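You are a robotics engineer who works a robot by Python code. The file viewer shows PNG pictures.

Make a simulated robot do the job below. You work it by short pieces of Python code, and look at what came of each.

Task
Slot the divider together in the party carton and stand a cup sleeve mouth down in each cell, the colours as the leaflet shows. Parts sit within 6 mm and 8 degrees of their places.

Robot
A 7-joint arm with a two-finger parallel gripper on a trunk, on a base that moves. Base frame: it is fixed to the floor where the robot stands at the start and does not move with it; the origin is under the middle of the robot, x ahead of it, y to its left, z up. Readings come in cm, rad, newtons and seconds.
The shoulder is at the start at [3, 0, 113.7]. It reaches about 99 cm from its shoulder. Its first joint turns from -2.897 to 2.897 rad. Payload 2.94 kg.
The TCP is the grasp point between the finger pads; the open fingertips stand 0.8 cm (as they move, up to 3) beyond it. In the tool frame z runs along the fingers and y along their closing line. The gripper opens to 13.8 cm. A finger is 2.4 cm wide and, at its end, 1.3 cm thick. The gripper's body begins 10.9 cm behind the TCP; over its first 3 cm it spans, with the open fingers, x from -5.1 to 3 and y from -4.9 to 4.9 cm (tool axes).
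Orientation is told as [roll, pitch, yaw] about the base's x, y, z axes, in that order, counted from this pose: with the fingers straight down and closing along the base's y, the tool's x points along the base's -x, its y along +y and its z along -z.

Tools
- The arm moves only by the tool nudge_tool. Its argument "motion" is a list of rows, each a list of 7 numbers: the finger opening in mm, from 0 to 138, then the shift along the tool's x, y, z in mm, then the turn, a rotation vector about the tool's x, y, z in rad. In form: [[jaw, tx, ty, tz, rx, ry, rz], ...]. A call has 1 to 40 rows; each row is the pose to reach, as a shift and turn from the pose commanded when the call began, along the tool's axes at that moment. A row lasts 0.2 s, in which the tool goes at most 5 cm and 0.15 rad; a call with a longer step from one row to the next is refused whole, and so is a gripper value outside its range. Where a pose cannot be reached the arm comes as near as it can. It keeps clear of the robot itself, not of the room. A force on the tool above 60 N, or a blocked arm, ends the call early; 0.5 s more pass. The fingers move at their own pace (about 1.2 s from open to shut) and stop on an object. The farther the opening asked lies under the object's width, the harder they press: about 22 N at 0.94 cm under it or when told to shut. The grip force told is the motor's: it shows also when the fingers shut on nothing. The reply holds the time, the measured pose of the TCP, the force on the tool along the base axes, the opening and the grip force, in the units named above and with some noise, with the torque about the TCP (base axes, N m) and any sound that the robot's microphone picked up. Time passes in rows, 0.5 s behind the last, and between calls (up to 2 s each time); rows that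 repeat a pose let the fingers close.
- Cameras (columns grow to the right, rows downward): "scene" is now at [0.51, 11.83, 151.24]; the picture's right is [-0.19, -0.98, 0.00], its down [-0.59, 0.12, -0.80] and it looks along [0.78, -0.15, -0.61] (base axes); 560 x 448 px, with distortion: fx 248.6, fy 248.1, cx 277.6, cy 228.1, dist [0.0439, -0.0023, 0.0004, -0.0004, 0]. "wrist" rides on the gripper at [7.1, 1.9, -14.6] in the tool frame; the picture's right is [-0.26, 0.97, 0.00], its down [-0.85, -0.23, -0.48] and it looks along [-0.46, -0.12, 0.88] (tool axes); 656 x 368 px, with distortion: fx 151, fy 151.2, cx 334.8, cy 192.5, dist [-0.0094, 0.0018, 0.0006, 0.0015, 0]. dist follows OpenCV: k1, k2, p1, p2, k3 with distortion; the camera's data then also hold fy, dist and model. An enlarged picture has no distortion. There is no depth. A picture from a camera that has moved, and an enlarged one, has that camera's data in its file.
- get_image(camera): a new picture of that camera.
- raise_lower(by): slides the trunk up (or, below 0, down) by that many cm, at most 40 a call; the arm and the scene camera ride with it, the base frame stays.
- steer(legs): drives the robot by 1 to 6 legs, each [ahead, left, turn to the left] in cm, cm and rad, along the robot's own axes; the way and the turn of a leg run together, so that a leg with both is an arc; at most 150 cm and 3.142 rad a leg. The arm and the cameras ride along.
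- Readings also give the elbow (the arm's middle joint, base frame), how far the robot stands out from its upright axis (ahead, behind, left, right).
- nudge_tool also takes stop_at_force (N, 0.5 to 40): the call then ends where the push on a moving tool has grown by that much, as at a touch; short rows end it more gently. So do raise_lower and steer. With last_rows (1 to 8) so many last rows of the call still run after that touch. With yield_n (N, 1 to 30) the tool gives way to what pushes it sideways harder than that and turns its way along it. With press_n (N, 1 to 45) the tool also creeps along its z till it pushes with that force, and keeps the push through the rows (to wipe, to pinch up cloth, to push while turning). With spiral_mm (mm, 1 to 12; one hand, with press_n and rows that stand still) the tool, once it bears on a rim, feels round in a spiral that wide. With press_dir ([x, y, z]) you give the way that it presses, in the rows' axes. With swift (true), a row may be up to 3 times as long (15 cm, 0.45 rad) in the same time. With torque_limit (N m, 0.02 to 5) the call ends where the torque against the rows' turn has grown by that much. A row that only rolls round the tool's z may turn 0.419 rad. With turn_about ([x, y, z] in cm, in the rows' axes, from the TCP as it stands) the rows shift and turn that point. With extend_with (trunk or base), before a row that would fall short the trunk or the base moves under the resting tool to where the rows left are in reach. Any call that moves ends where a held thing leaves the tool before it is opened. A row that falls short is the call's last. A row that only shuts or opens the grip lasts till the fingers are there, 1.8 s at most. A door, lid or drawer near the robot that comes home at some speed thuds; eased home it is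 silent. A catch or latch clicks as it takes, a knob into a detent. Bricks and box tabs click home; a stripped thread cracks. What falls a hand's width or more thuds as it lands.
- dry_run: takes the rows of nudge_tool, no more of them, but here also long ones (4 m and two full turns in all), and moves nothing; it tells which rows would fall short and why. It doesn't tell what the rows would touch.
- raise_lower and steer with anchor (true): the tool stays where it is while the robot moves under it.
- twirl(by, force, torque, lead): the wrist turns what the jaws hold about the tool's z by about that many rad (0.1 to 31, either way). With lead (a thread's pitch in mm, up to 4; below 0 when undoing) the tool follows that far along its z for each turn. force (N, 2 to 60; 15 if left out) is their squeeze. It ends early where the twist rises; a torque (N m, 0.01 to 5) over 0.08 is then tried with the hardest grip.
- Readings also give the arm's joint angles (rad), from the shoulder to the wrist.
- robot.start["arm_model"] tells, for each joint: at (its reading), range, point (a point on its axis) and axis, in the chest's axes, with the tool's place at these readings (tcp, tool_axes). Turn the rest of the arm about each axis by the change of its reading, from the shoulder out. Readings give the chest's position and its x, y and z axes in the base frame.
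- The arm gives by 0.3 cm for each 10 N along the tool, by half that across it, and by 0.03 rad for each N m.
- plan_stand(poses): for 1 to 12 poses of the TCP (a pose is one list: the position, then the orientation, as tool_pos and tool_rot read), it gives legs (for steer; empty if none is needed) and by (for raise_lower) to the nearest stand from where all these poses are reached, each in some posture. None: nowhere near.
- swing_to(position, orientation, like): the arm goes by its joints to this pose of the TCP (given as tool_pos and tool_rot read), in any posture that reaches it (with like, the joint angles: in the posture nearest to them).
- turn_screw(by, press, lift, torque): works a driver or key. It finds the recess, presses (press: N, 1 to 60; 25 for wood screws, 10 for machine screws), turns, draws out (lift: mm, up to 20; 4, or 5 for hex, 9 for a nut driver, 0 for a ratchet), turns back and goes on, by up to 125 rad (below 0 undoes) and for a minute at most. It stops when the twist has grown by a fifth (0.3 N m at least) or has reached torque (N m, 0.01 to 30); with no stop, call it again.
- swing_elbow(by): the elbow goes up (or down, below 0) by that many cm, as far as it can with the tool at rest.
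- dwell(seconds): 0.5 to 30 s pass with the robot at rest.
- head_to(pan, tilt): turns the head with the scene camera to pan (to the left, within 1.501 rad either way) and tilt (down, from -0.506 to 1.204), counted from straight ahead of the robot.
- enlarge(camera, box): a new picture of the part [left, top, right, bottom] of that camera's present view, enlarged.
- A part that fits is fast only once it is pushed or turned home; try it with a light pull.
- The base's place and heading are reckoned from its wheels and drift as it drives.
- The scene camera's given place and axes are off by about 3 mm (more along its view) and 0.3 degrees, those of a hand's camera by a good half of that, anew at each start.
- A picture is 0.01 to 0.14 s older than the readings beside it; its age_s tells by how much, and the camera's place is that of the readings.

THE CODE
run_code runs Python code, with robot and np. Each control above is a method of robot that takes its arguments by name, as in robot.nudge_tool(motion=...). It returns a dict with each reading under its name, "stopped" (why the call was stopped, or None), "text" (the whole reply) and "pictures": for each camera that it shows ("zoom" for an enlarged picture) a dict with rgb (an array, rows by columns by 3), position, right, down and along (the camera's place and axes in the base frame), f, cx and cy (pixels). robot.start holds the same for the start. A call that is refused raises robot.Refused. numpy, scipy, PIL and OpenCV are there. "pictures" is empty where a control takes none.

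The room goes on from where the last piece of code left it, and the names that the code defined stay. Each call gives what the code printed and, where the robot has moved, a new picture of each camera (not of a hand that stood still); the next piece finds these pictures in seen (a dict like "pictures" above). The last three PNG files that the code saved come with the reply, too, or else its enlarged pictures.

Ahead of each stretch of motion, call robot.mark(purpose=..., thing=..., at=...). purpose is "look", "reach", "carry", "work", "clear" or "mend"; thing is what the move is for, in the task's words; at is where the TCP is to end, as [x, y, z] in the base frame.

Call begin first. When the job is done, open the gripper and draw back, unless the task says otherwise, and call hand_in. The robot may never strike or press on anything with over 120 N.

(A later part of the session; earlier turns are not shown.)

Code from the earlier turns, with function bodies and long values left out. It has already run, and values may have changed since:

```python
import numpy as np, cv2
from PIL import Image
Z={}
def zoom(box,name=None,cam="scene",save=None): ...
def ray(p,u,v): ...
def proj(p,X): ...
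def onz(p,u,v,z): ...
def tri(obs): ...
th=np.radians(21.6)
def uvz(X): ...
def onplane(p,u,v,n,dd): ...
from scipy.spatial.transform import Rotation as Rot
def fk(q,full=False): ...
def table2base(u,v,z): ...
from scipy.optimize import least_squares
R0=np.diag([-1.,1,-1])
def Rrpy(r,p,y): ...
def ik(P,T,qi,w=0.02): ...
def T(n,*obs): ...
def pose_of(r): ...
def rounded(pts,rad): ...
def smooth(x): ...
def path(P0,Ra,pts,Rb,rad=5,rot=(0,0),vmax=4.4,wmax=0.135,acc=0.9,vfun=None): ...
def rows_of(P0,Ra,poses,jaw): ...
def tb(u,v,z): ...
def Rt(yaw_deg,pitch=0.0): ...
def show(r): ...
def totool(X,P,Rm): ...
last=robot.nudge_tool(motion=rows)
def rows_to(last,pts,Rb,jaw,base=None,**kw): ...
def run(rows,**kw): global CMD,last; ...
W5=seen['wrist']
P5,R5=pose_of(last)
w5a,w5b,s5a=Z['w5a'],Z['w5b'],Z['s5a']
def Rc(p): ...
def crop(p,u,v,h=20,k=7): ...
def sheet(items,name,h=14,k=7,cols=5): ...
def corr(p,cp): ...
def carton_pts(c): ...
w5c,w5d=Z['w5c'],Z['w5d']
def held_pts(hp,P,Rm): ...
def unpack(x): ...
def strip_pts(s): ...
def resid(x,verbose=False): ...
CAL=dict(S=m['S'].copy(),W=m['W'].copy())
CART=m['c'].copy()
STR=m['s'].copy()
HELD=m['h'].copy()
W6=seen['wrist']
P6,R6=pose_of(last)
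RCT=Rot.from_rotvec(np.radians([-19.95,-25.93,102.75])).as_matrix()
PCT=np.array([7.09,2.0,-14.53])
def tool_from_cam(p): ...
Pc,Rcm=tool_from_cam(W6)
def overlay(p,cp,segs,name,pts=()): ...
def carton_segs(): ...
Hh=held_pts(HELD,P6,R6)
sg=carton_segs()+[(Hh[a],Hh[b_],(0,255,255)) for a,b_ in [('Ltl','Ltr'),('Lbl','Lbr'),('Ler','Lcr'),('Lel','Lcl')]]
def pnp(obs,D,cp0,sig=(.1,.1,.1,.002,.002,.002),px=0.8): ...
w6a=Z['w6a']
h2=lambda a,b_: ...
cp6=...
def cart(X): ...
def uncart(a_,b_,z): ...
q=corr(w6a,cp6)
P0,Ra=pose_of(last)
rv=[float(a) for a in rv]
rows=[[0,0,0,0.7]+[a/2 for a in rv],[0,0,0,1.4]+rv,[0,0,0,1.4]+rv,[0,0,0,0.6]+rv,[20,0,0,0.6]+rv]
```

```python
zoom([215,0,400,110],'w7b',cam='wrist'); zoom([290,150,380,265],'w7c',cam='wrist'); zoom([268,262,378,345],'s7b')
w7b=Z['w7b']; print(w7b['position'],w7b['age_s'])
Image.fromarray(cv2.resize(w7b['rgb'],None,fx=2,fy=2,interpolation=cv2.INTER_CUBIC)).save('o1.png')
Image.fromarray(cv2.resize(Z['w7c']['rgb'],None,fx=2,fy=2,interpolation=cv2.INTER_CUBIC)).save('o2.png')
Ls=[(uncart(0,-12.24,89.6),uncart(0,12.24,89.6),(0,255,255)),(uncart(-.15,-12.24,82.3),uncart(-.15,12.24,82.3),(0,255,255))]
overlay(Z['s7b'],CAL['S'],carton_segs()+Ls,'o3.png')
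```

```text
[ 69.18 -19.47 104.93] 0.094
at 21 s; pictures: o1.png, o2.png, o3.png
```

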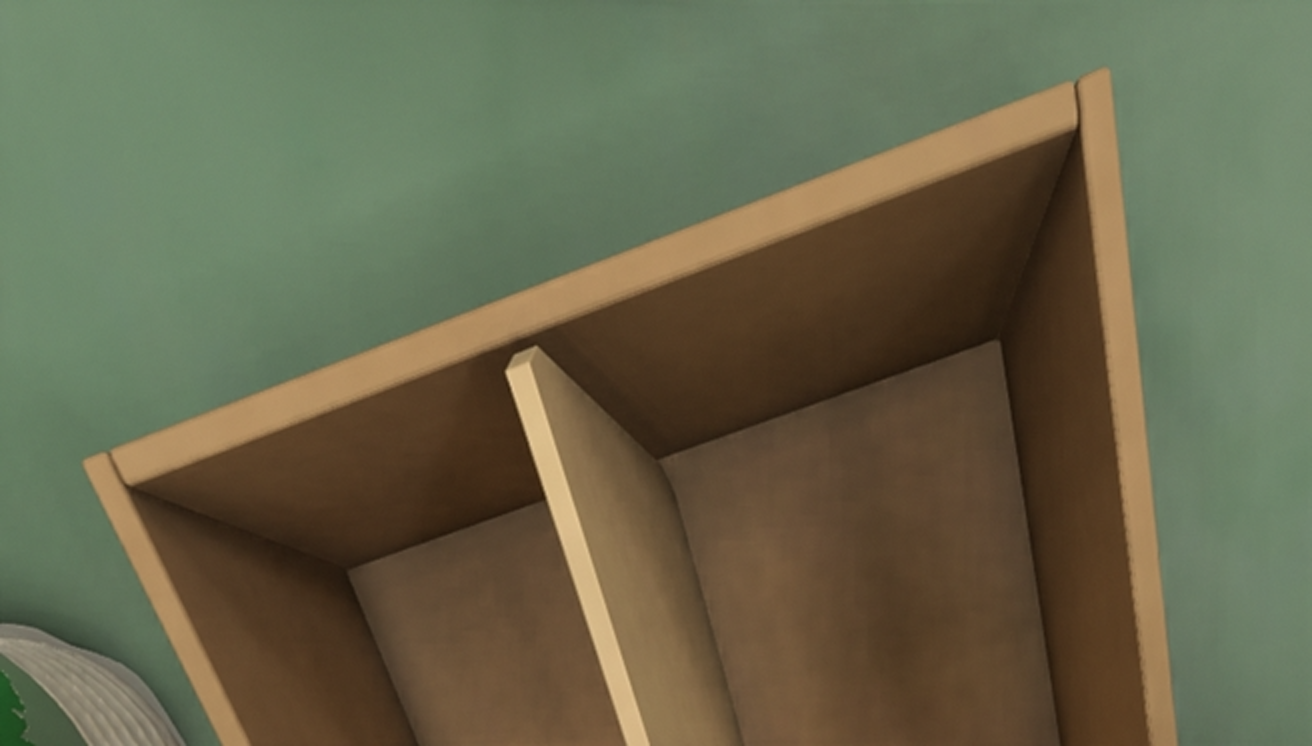

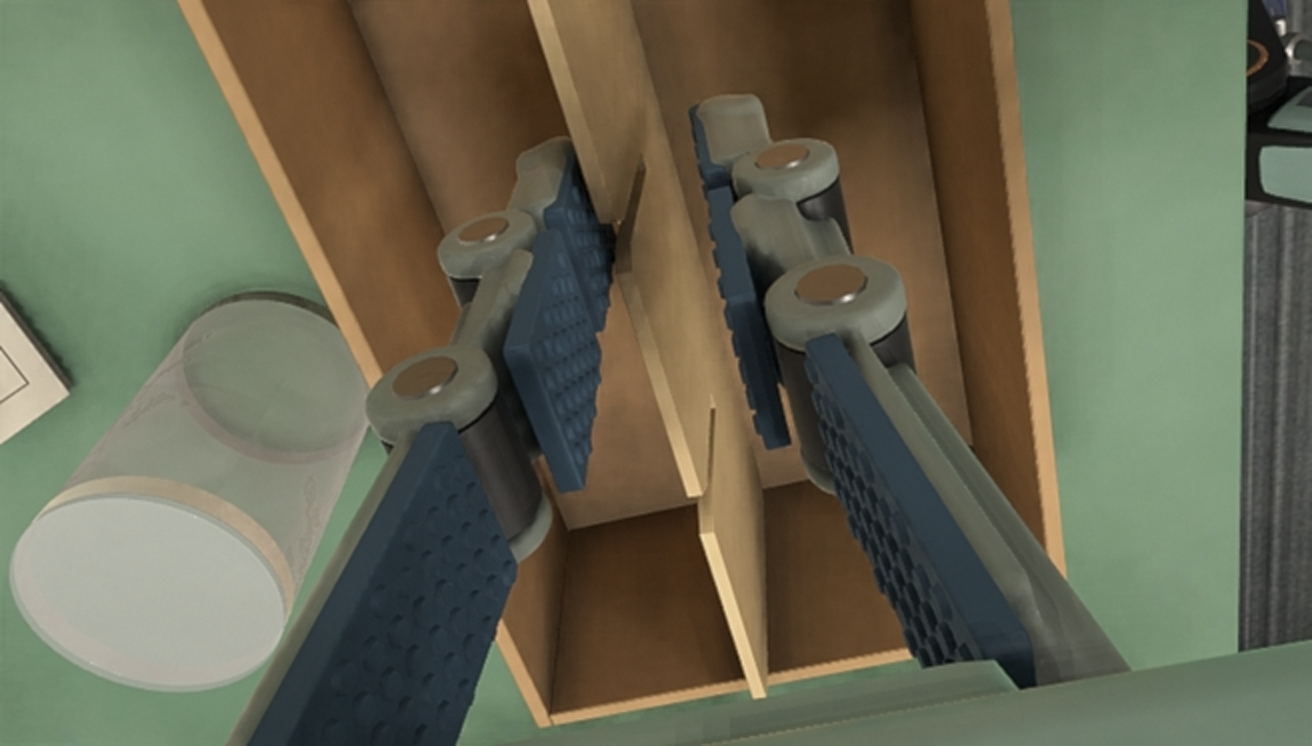

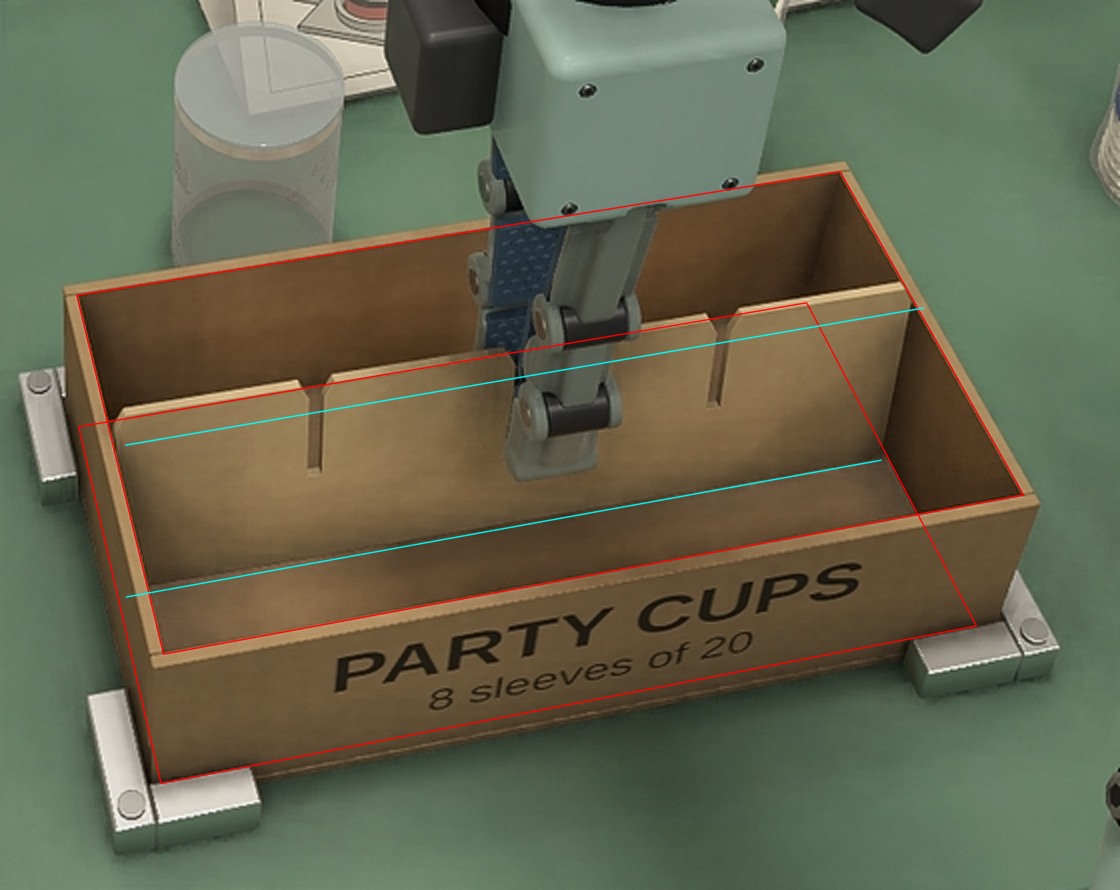

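```python
w7c=Z['w7c']; P7,R7=pose_of(last)
cp7=pnp([(w7b,'iBR',*h2(129,488)),(w7b,'iFR',*h2(1079,129)),(w7b,'oBR',*h2(82,463)),(w7b,'oFR',*h2(1109,68)),(w7b,'fBR',*h2(348,569)),(w7b,'fFR',*h2(1000,340)),(w7c,'fBL',*h2(569,530)),(w7c,'fFL',*h2(972,445)),(w7c,'oBL',*h2(540,728))],carton_pts(CART),CAL['W'])
qb,qc=corr(w7b,cp7),corr(w7c,cp7)
for q,uv in [(qb,(680,500)),(qb,(712,620)),(qb,(745,745)),(qc,(622,10)),(qc,(700,270)),(qc,(765,488))]: print('foot front face',cart(onz(q,*h2(*uv),82.3)))
for q,uv in [(qb,(520,367)),(qb,(635,745)),(qc,(695,495)),(qc,(759,697))]: print('top',cart(onz(q,*h2(*uv),89.58)))
# hand mid-plane from the camera pose found here
Pn,Rn=tool_from_cam(corr(w7b,cp7-CAL['W']))
print('tcp',cart(Pn),'foot of the hand plane',cart(Pn+Rn@[0,0.05,8.1]),cart(Pn+Rn@[12,0.05,8.1]),cart(Pn+Rn@[-12,0.05,8.1]))
n=Rn[:,0]
for uv in [(690,107),(574,148)]: print('pad',cart(onplane(qc,*h2(*uv),n,Pn@n+1.2)))
```

```text
pnp [ 0.068  0.045  0.014 -0.     0.    -0.   ] res [-1.4 -0.1  0.9 -0.6  1.  -0.3 -0.3  1.2 -0.3  0.8 -0.2 -0.3  0.1  0.1  0.1  0.1  0.2 -0.3]
foot front face [ -0.155 -11.846  82.3  ]
foot front face [-0.129 -9.98  82.3  ]
foot front face [-0.093 -7.839 82.3  ]
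foot front face [ 0.189 -2.264 82.3  ]
foot front face [ 0.097  4.776 82.3  ]
foot front face [ 0.008 12.444 82.3  ]
top [  0.68  -12.005  89.58 ]
top [ 0.772 -8.019 89.58 ]
top [ 0.819  5.946 89.58 ]
top [ 0.867 12.247 89.58 ]
tcp [ 0.031 -0.062 90.382] foot of the hand plane [-0.028 -0.09  82.282] [ -0.068 -12.09   82.323] [ 0.012 11.91  82.241]
pad [-0.993 -1.27  87.28 ]
pad [ 1.246 -1.275 87.891]
at 21 s; pictures: none, as the robot has not moved
```

```python
robot.mark(purpose="mend",thing="long divider strip",at=[float(x) for x in P7])
z6=[0,0,0,0,0,0]
run([[12]+z6,[8.5]+z6,[5]+z6,[5]+z6,[5]+z6]);
zoom([215,0,400,110],'w8b',cam='wrist'); zoom([305,160,365,225],'w8c',cam='wrist')
w8b=Z['w8b']
Image.fromarray(cv2.resize(w8b['rgb'],None,fx=2,fy=2,interpolation=cv2.INTER_CUBIC)).save('o1.png')
Image.fromarray(cv2.resize(Z['w8c']['rgb'],None,fx=2,fy=2,interpolation=cv2.INTER_CUBIC)).save('o2.png')
```

```text
uvz [ 59.167 -36.558  90.43 ] rp [0.06 0.17] yaw 89.21 F [0.3, 0.5, 0.1] T [-0.02, 0.01, -0.01] open 0.4 0.0 stopped None q [0.703, 0.539, 0.559, 2.053, -0.457, 0.674, -1.41] t 22.9
   tracked cmd [ 59.386 -36.615  89.742] [-0.143  0.23  89.44 ] rows 5
    ['mean force: [0.06, 0.04, 0.07]']
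at 23 s; pictures: scene, wrist, o1.png, o2.png
```

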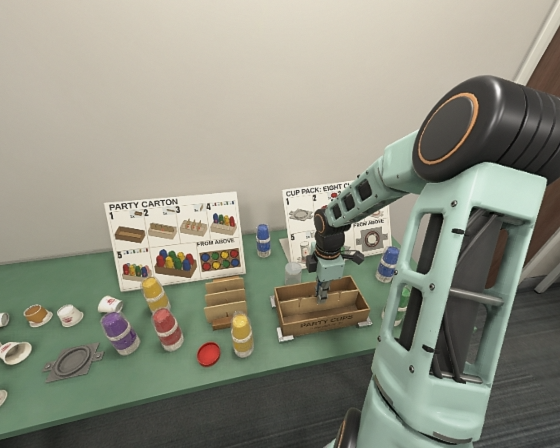

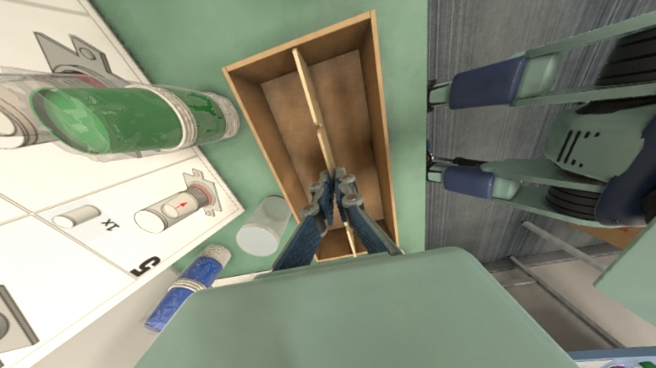

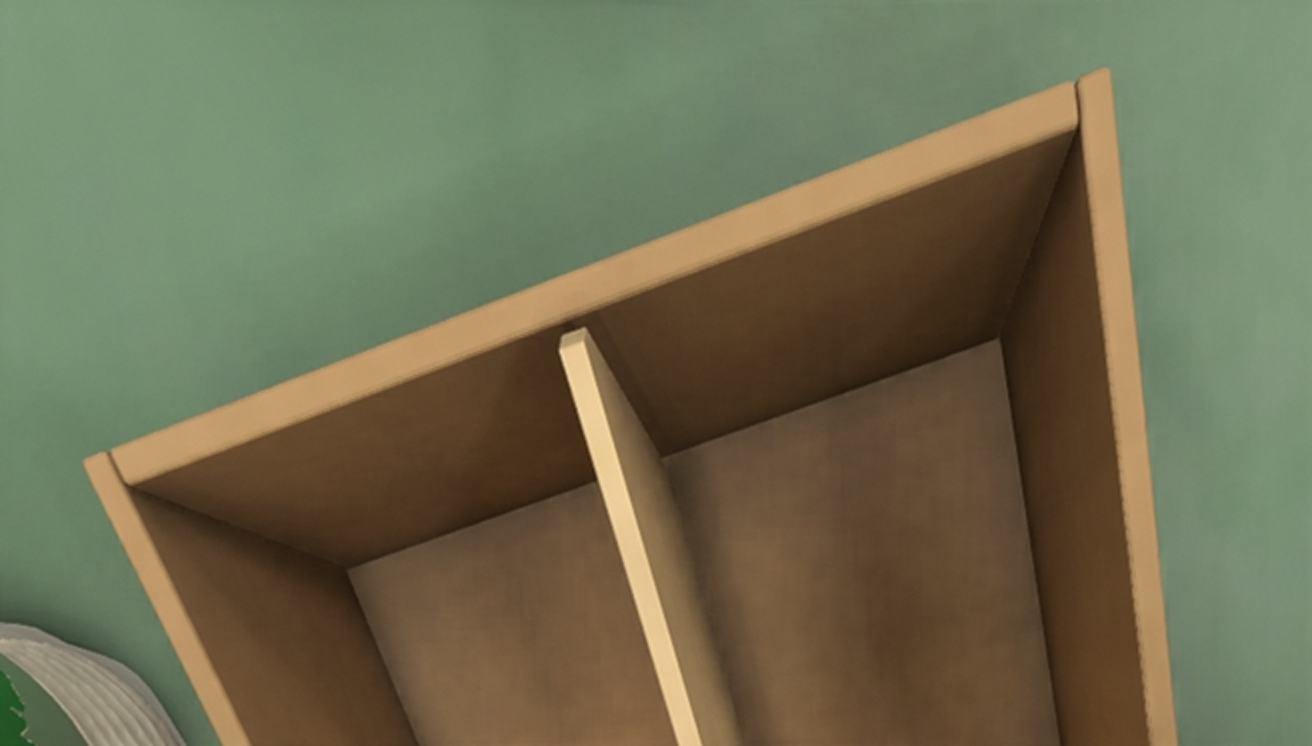

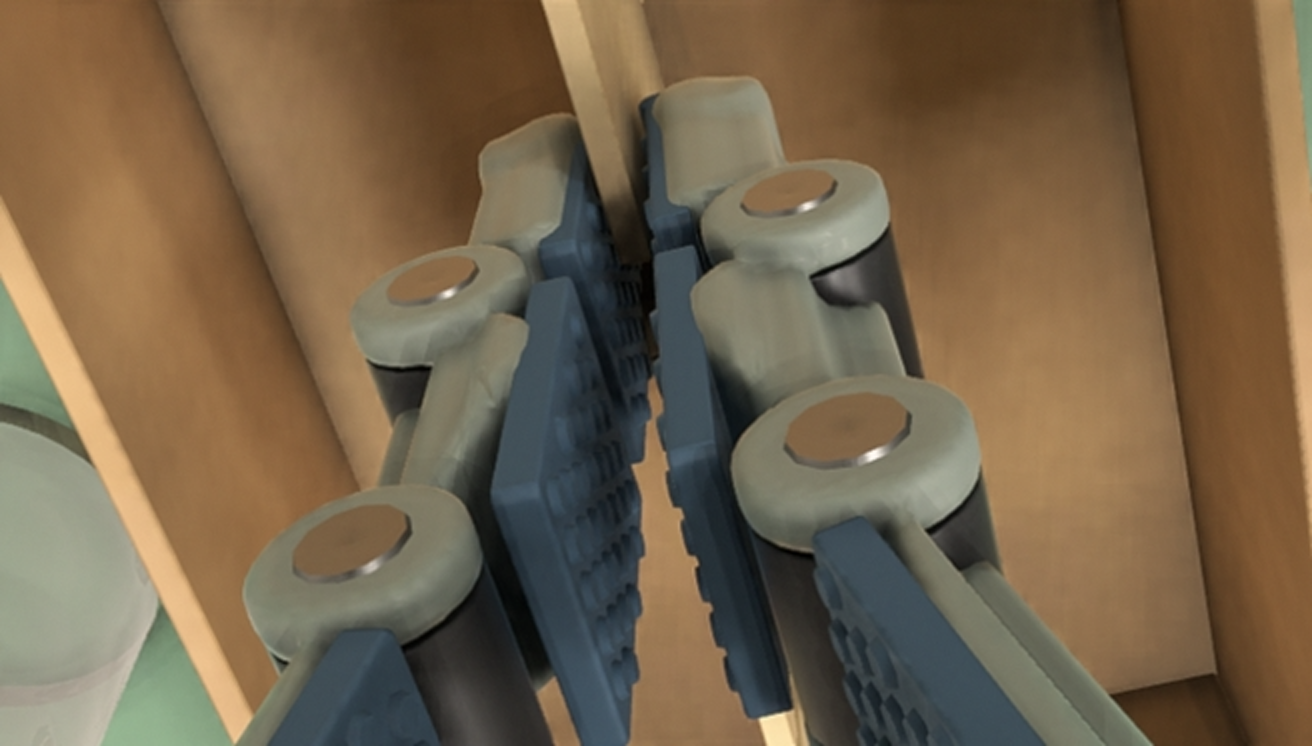

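```python
robot.mark(purpose="clear",thing="long divider strip",at=[float(x) for x in P7])
run([[8.2]+z6,[8.2]+z6,[12]+z6,[18]+z6]);
zoom([215,0,400,110],'w9b',cam='wrist'); zoom([290,150,380,265],'w9c',cam='wrist')
w9b=Z['w9b']
Image.fromarray(cv2.resize(w9b['rgb'],None,fx=2,fy=2,interpolation=cv2.INTER_CUBIC)).save('o1.png')
Image.fromarray(cv2.resize(Z['w9c']['rgb'],None,fx=2,fy=2,interpolation=cv2.INTER_CUBIC)).save('o2.png')
```

```text
uvz [ 59.163 -36.567  90.43 ] rp [0.06 0.17] yaw 89.21 F [0.0, 0.7, 0.0] T [0.0, -0.01, 0.02] open 1.86 0.1 stopped None q [0.703, 0.539, 0.559, 2.053, -0.457, 0.674, -1.41] t 24.2
   tracked cmd [ 59.386 -36.615  89.742] [-0.143  0.23  89.44 ] rows 4
    ['mean force: [0.11, 0.17, -0.1]']
at 24 s; pictures: scene, wrist, o1.png, o2.png
```

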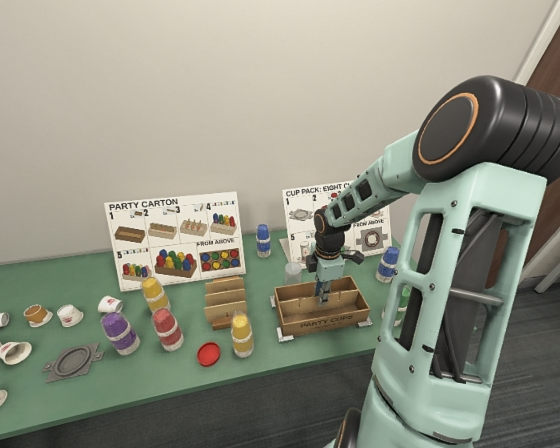

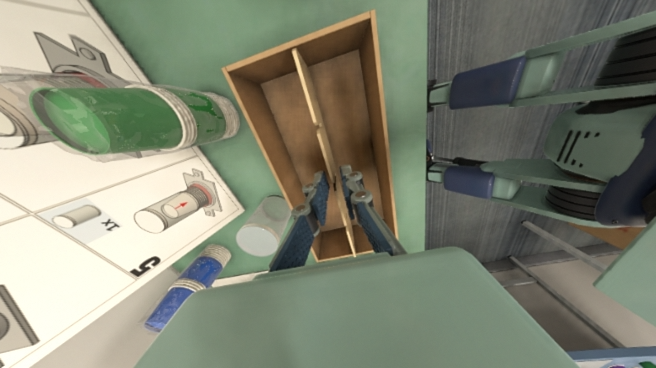

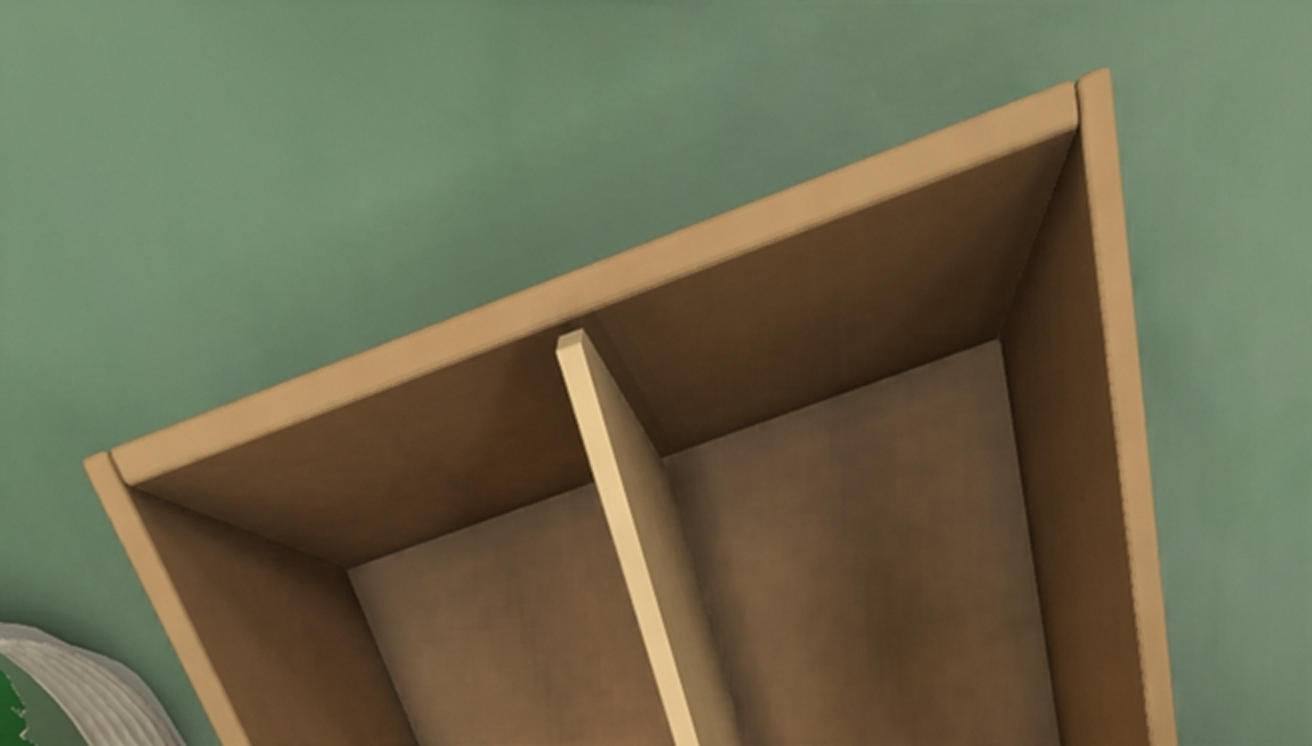

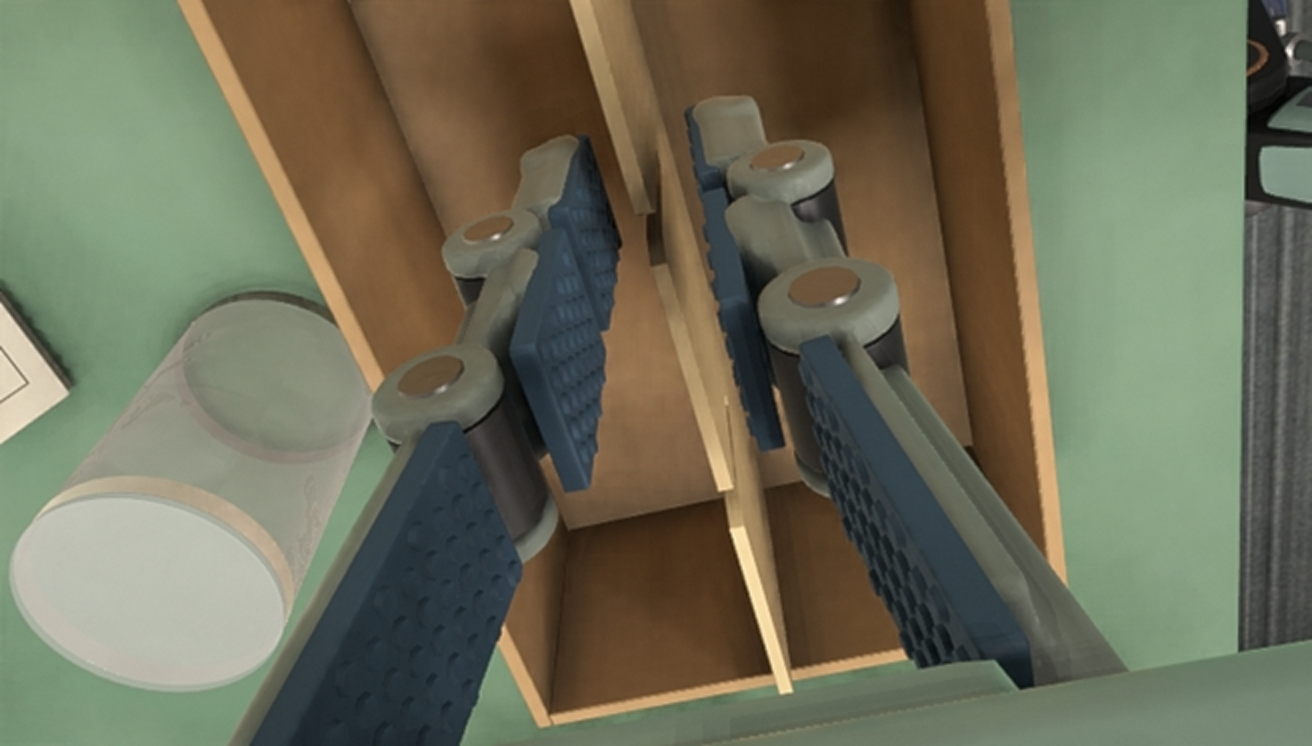

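```python
qb,qc=corr(w9b,cp7),corr(Z['w9c'],cp7)
for q,uv in [(qb,(570,348)),(qb,(686,745)),(qc,(643,213)),(qc,(657,264)),(qc,(725,490)),(qc,(737,527)),(qc,(785,693))]: print('top',cart(onz(q,*h2(*uv),89.6)))
P0,Ra=pose_of(last)
def strip_grip(k,off=2.5):
    u_,v_,yw=STR[3*k:3*k+3]; b_=np.array([-np.sin(th+yw),np.cos(th+yw),0]); return tb(u_,v_,90.85)+off*b_,np.degrees(yw)
goal,yw=strip_grip(2)
A=P0.copy();A[2]=98; B=goal.copy();B[2]=98
rows,ps=rows_to(last,[A,B,goal],Rt(90-0.65),18,rad=[(3.6,8),(8,3.6)],rot=(5,5),vfun=lambda a,b:min(0.8+0.8*a,0.4+0.55*b))
for P,_ in ps: print(uvz(P))
robot.mark(purpose="reach",thing="first cross strip of the divider",at=[float(x) for x in goal])
run(rows); print(uvz(goal))
```

```text
top [  0.05  -12.002  89.6  ]
top [ 0.104 -7.837 89.6  ]
top [ 0.144 -0.413 89.6  ]
top [ 0.172  0.61  89.6  ]
top [ 0.197  5.965 89.6  ]
top [ 0.185  6.995 89.6  ]
top [ 0.252 12.252 89.6  ]
[ 59.163 -36.567  90.914]
[ 59.163 -36.567  92.265]
[ 59.163 -36.567  94.272]
[ 59.317 -36.173  95.861]
[ 59.801 -34.93   96.981]
[ 60.621 -32.826  97.692]
[ 61.726 -29.99   97.986]
[ 63.129 -26.388  98.   ]
[ 64.698 -22.361  98.   ]
[ 66.267 -18.333  98.   ]
[ 67.8   -14.399  98.   ]
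[ 69.058 -11.167  97.887]
[70.003 -8.743 97.406]
[70.649 -7.085 96.528]
[70.984 -6.224 95.218]
[71.028 -6.112 93.435]
[71.028 -6.112 92.053]
[71.028 -6.112 91.247]
[71.028 -6.112 90.85 ]
uvz [70.895 -6.15  90.98 ] rp [-0.34  0.  ] yaw 89.61 F [0.1, 0.7, -0.5] T [0.01, 0.01, 0.01] open 1.86 0.1 stopped None q [0.01, 0.834, 0.583, 1.508, -0.525, 0.955, -0.846] t 28.3
   tracked cmd [71.126 -6.112 90.171] [-0.2    0.059 89.58 ] rows 19
[71.028 -6.112 90.85 ]
at 28 s; pictures: scene, wrist
```

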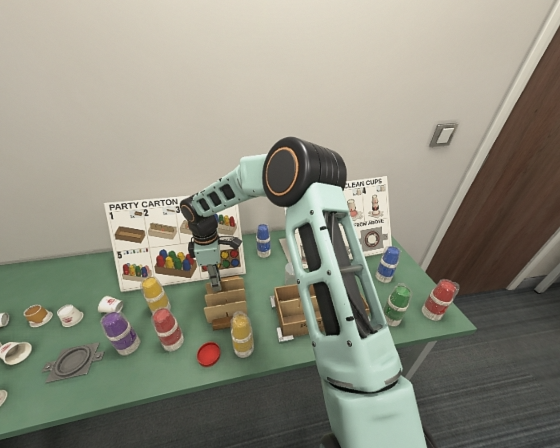

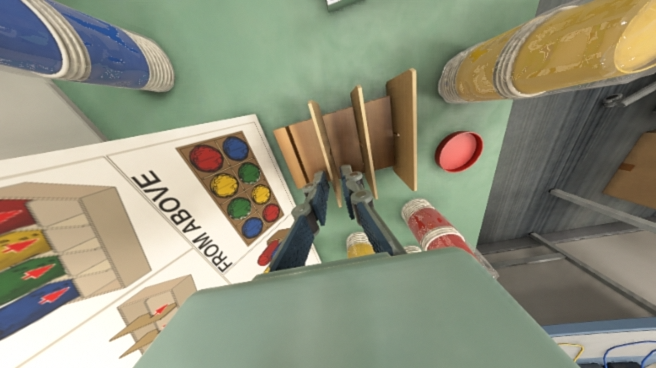

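```python
zoom([280,90,390,220],'wa',cam='wrist'); zoom([262,270,330,345],'sa')
Image.fromarray(cv2.resize(Z['wa']['rgb'],None,fx=2,fy=2,interpolation=cv2.INTER_CUBIC)).save('o1.png')
Image.fromarray(Z['sa']['rgb']).save('o2.png')
```

```text
at 28 s; pictures: o1.png, o2.png
```

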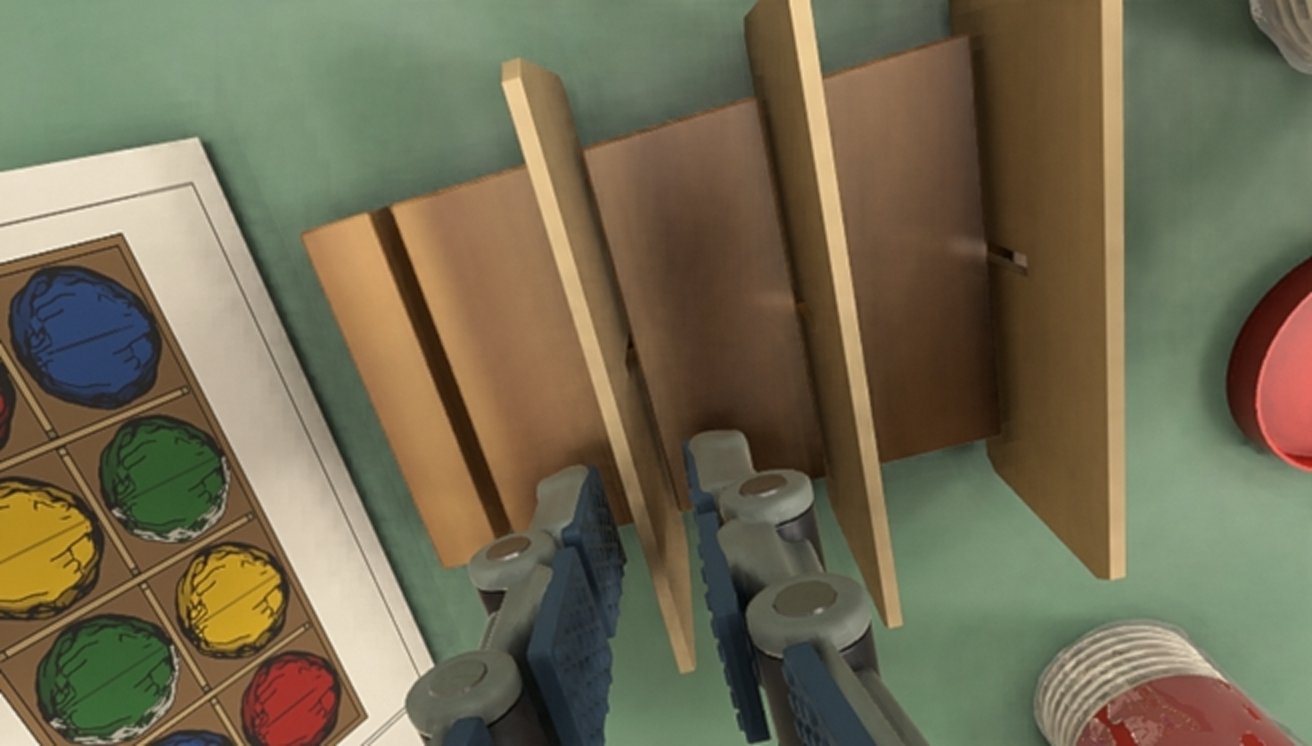

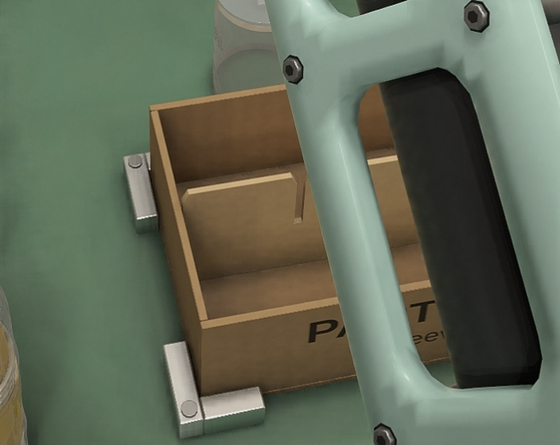

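```python
RCT=R5.T@Rc(W5); PCT=np.array([7.08,2.035,-14.55])
def toolcam(p):
    q=dict(p); q['position']=PCT.copy(); q['right'],q['down'],q['along']=RCT.T; return corr(q,CAL['W'])
def two_ends(p,a,b_,length):
    q=toolcam(p); A=onz(q,*a,1.0); B=onz(q,*b_,1.0); s=length/np.linalg.norm(A-B); o=q['position']
    return o+(A-o)*s,o+(B-o)*s
A,B=two_ends(Z['wa'],h2(511,80),h2(687,671),11.41); print(A,B,(A+B)/2)
A,B=two_ends(w5a,(227.4,78.7),(227.4,300),10); 
print(onz(toolcam(w5a),227.4,78.7,0.7),onz(toolcam(w5c),368,306.5,0.7))
```

```text
[ 8.243 -0.058  0.958] [-3.167 -0.093  0.958] [ 2.538 -0.076  0.958]
[11.876  0.017  0.7  ] [-12.209  -0.018   0.7  ]
at 28 s; pictures: none, as the robot has not moved
```

```python
def grab_and_carry(dtool,goal,Rb,ztop=101.6,thing="cross strip",at=None):
    P0,Ra=pose_of(last); Pg=P0+Ra@np.array(dtool,float)
    A=Pg.copy();A[2]=ztop; B=goal.copy();B[2]=ztop
    ps=[(Pg,Ra),(Pg,Ra),(Pg,Ra)]+path(Pg,Ra,[A,B,goal],Rb,rad=[(2.6,7),(7,2.6)],rot=(10,1.0),vfun=lambda a,b:min(1.2+0.9*a,0.5+0.7*b))
    rows=rows_of(P0,Ra,ps,0); rows[0][0]=12
    robot.mark(purpose="reach",thing=thing,at=[float(x) for x in Pg])
    r=run(rows[:3])
    assert 0.15<r['opening']<0.4
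    rows=rows_of(Pg,Ra,ps[3:],0)
    robot.mark(purpose="carry",thing=thing,at=[float(x) for x in (goal if at is None else at)])
    return run(rows)
goal=uncart(2.66,0.1,98.7)
grab_and_carry([0,-0.07,0.1],goal,Rt(np.degrees(CART[2])),thing="first cross strip of the divider",at=uncart(2.66,0.1,90.5)); print(uvz(goal))
```

```text
uvz [70.875 -5.981 90.78 ] rp [-0.34  0.  ] yaw 89.61 F [-0.6, 0.3, -0.2] T [0.0, -0.02, -0.03] open 0.3 18.6 stopped None q [0.009, 0.838, 0.581, 1.504, -0.527, 0.955, -0.846] t 29.2
   tracked cmd [71.196 -6.112 90.071] [-0.2    0.059 89.58 ] rows 3
    ['mean force: [0.13, 0.15, 0.05]']
uvz [ 61.951 -36.101  98.53 ] rp [0.11 0.17] yaw -0.57 F [1.1, 0.7, -0.8] T [0.01, -0.03, 0.02] open 0.3 18.8 stopped None q [0.428, 0.379, 0.25, 1.909, -0.119, 0.869, -0.117] t 33.8
   tracked cmd [ 62.05  -36.308  97.944] [-0.059  0.144 -0.634] rows 21
[ 61.815 -36.359  98.7  ]
at 34 s; pictures: scene, wrist
```

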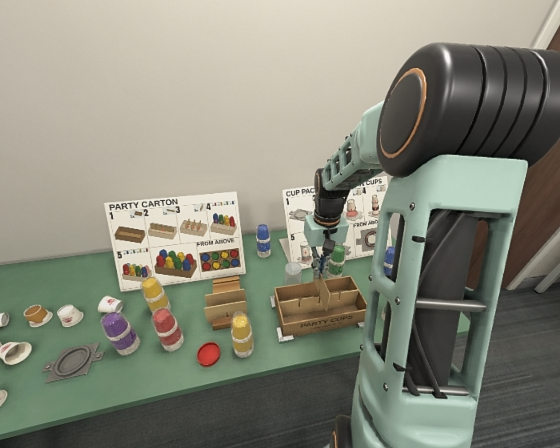

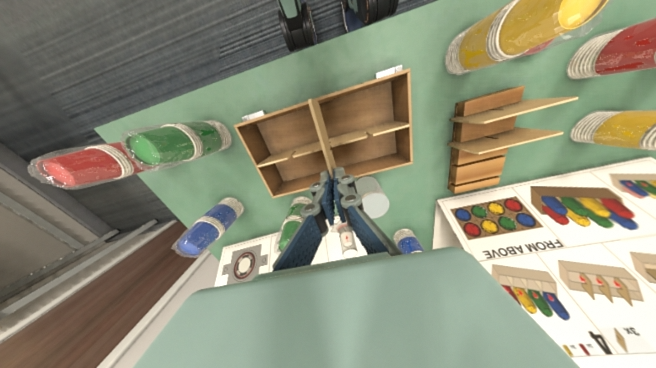

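```python
def save2(key,name,k=2): Image.fromarray(cv2.resize(Z[key]['rgb'],None,fx=k,fy=k,interpolation=cv2.INTER_CUBIC)).save(name)
zoom([228,60,422,205],'xa',cam='wrist'); zoom([285,90,365,170],'xb',cam='wrist'); zoom([295,268,355,322],'xs')
save2('xa','o1.png'); save2('xb','o2.png'); save2('xs','o3.png')
```

```text
at 34 s; pictures: o1.png, o2.png, o3.png
```

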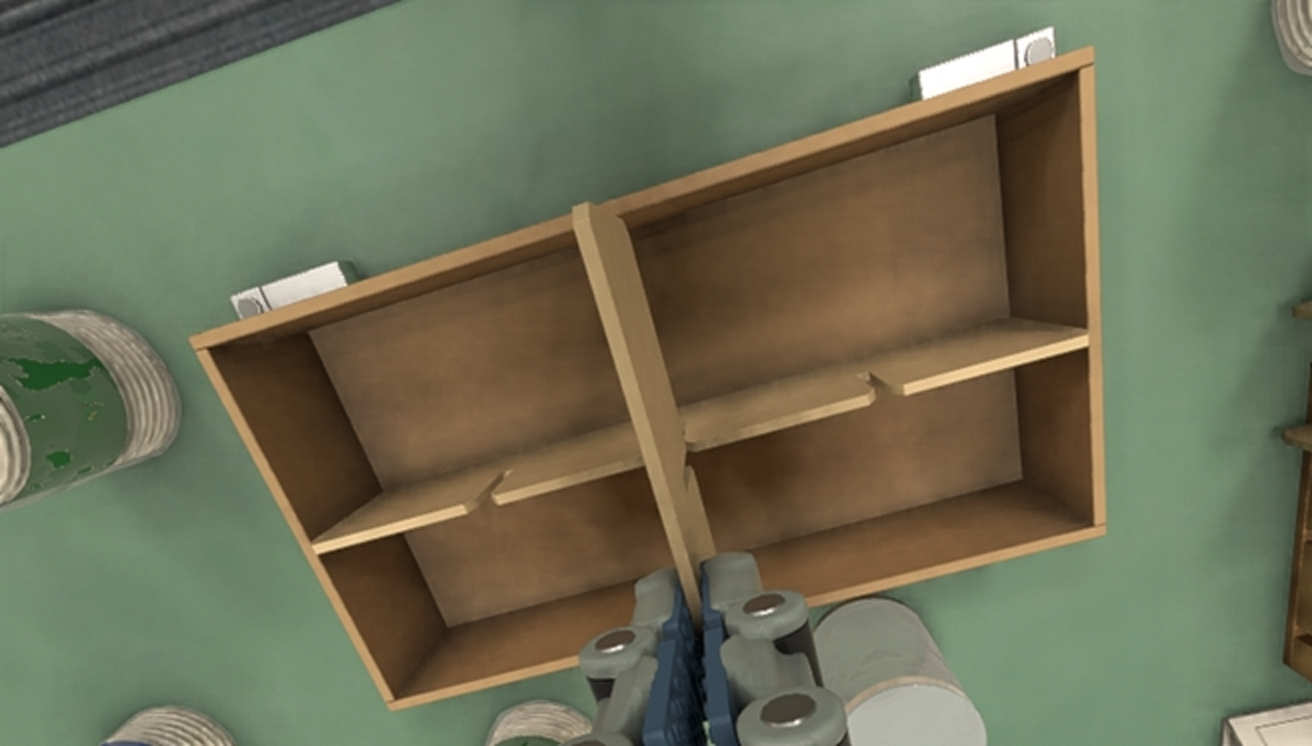

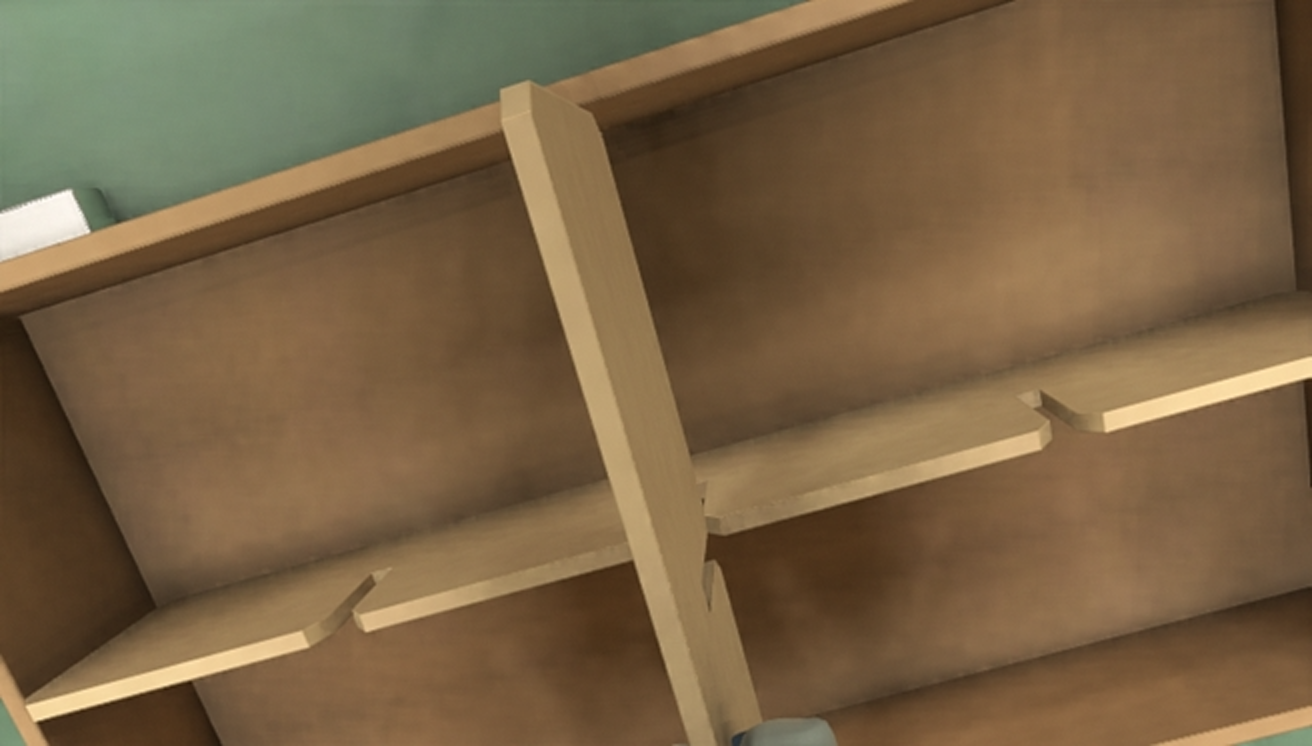

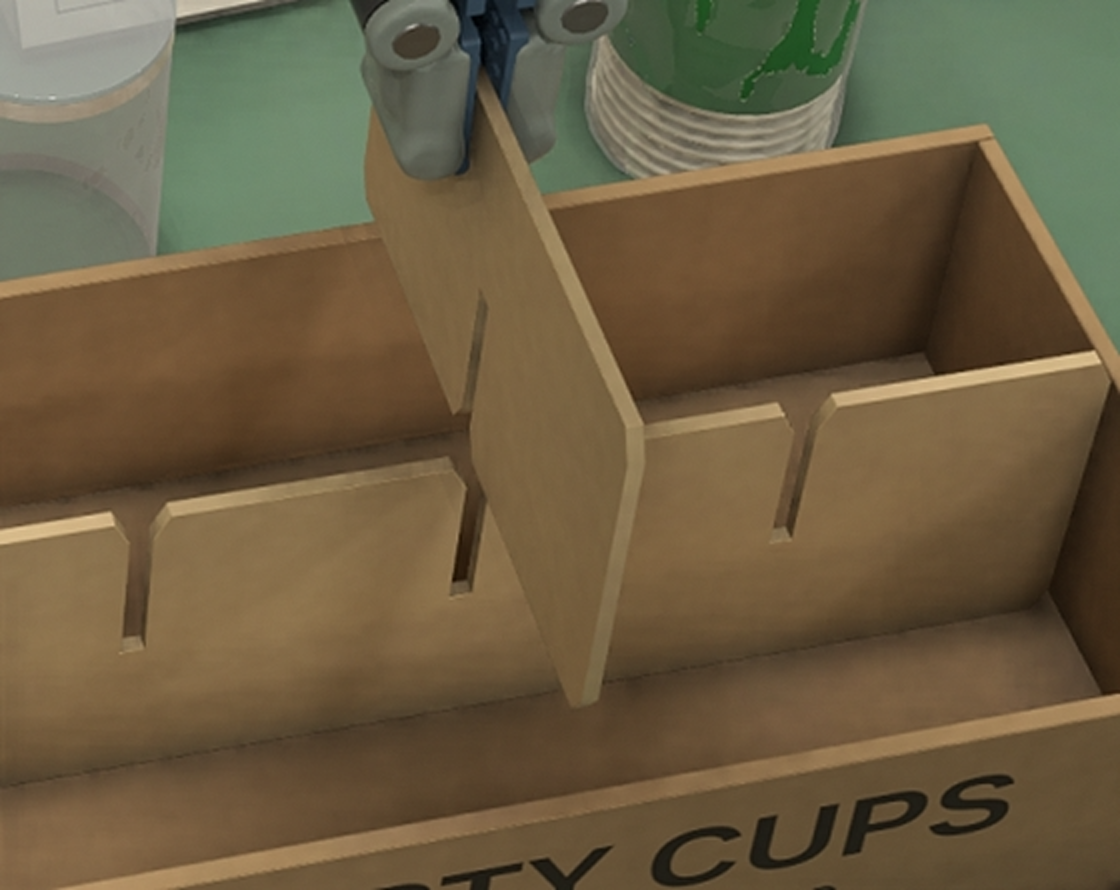

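```python
xa,xb,xs=Z['xa'],Z['xb'],Z['xs']
CP=carton_pts(CART)
def tool_from_corr(q):
    t_=toolcam(q); Rm=Rc(q)@Rc(t_).T; return np.array(q['position'])-Rm@t_['position'],Rm
def angs(Rm): return np.degrees(Rot.from_matrix(Rm@R0.T).as_euler('xyz'))-[0,0,np.degrees(th+CART[2])]
cpx=pnp([(xa,n,*h2(*uv)) for n,uv in dict(oFR=(189,339),oFL=(1094,46),oBL=(1106,535),oBR=(391,711),fFR=(309,331),fFL=(995,115),fBL=(1023,480),fBR=(447,628)).items()],CP,CAL['W'])
qa,qb=corr(xa,cpx),corr(xb,cpx)
for q,uv in [(qa,(316,548)),(qb,(33,713)),(qb,(305,637)),(qb,(364,624)),(qb,(722,526)),(qb,(1040,441)),(qb,(1105,423)),(qa,(1087,341))]: print('long top',cart(onz(q,*h2(*uv),89.6)))
Pn,Rn=tool_from_corr(qb); print('tcp',cart(Pn),angs(Rn),' reading',cart(pose_of(last)[0]),angs(pose_of(last)[1]))
tq=toolcam(xb); Y=np.array([0,1.,0])
print('top near end',onz(tq,*h2(516,119),0.86))
for uv in [(592,114),(601,133),(717,562),(710,610)]: print(onplane(tq,*h2(*uv),Y,0.15))
def cross_segs(P,Rm,x0,z0=0.86):
    o=[(5.7,0),(5.92,.36),(5.92,6.93),(5.7,7.29),(.5,7.29),(.23,6.93),(.23,3.5),(-.23,3.5),(-.23,6.93),(-.5,7.29),(-5.7,7.29),(-5.92,6.93),(-5.92,.36),(-5.7,0),(5.7,0)]
    X=[P+Rm@np.array([x0+a,0.15,z0+b_]) for a,b_ in o]
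    return [(X[i],X[i+1],(0,255,255)) for i in range(len(X)-1)]
sg=cross_segs(Pn,Rn,2.54)
overlay(xb,cpx,sg,'o1.png'); overlay(xs,CAL['S'],sg+carton_segs(),'o2.png')
print('slot mouth',cart(Pn+Rn@[2.54,0,8.15]),'ends',cart(Pn+Rn@[2.54+5.92,0,7.8]),cart(Pn+Rn@[2.54-5.92,0,7.8]))
```

```text
pnp [-0.038  0.04   0.065 -0.    -0.001 -0.   ] res [-0.1  0.   0.2  0.7  0.  -0.1 -0.2  0.  -0.3  0.5  0.1 -0.2 -0.3 -0.6  0.5 -0.4]
long top [  0.009 -11.932  89.6  ]
long top [  0.061 -11.975  89.6  ]
long top [ 0.054 -6.807 89.6  ]
long top [ 0.109 -5.744 89.6  ]
long top [ 0.13   0.596 89.6  ]
long top [ 0.179  5.893 89.6  ]
long top [ 0.18   6.942 89.6  ]
long top [ 0.208 12.111 89.6  ]
tcp [ 2.735  0.272 98.68 ] [-0.014  0.181 -0.072]  reading [ 2.793  0.36  98.53 ] [0.115 0.172 0.031]
top near end [8.311 0.003 0.86 ]
[8.624 0.15  7.997]
[8.411 0.15  8.658]
[2.216 0.15  8.245]
[2.362 0.15  4.756]
slot mouth [ 0.169  0.274 90.537] ends [-5.75   0.281 90.906] [ 6.09   0.267 90.869]
at 34 s; pictures: o1.png, o2.png
```

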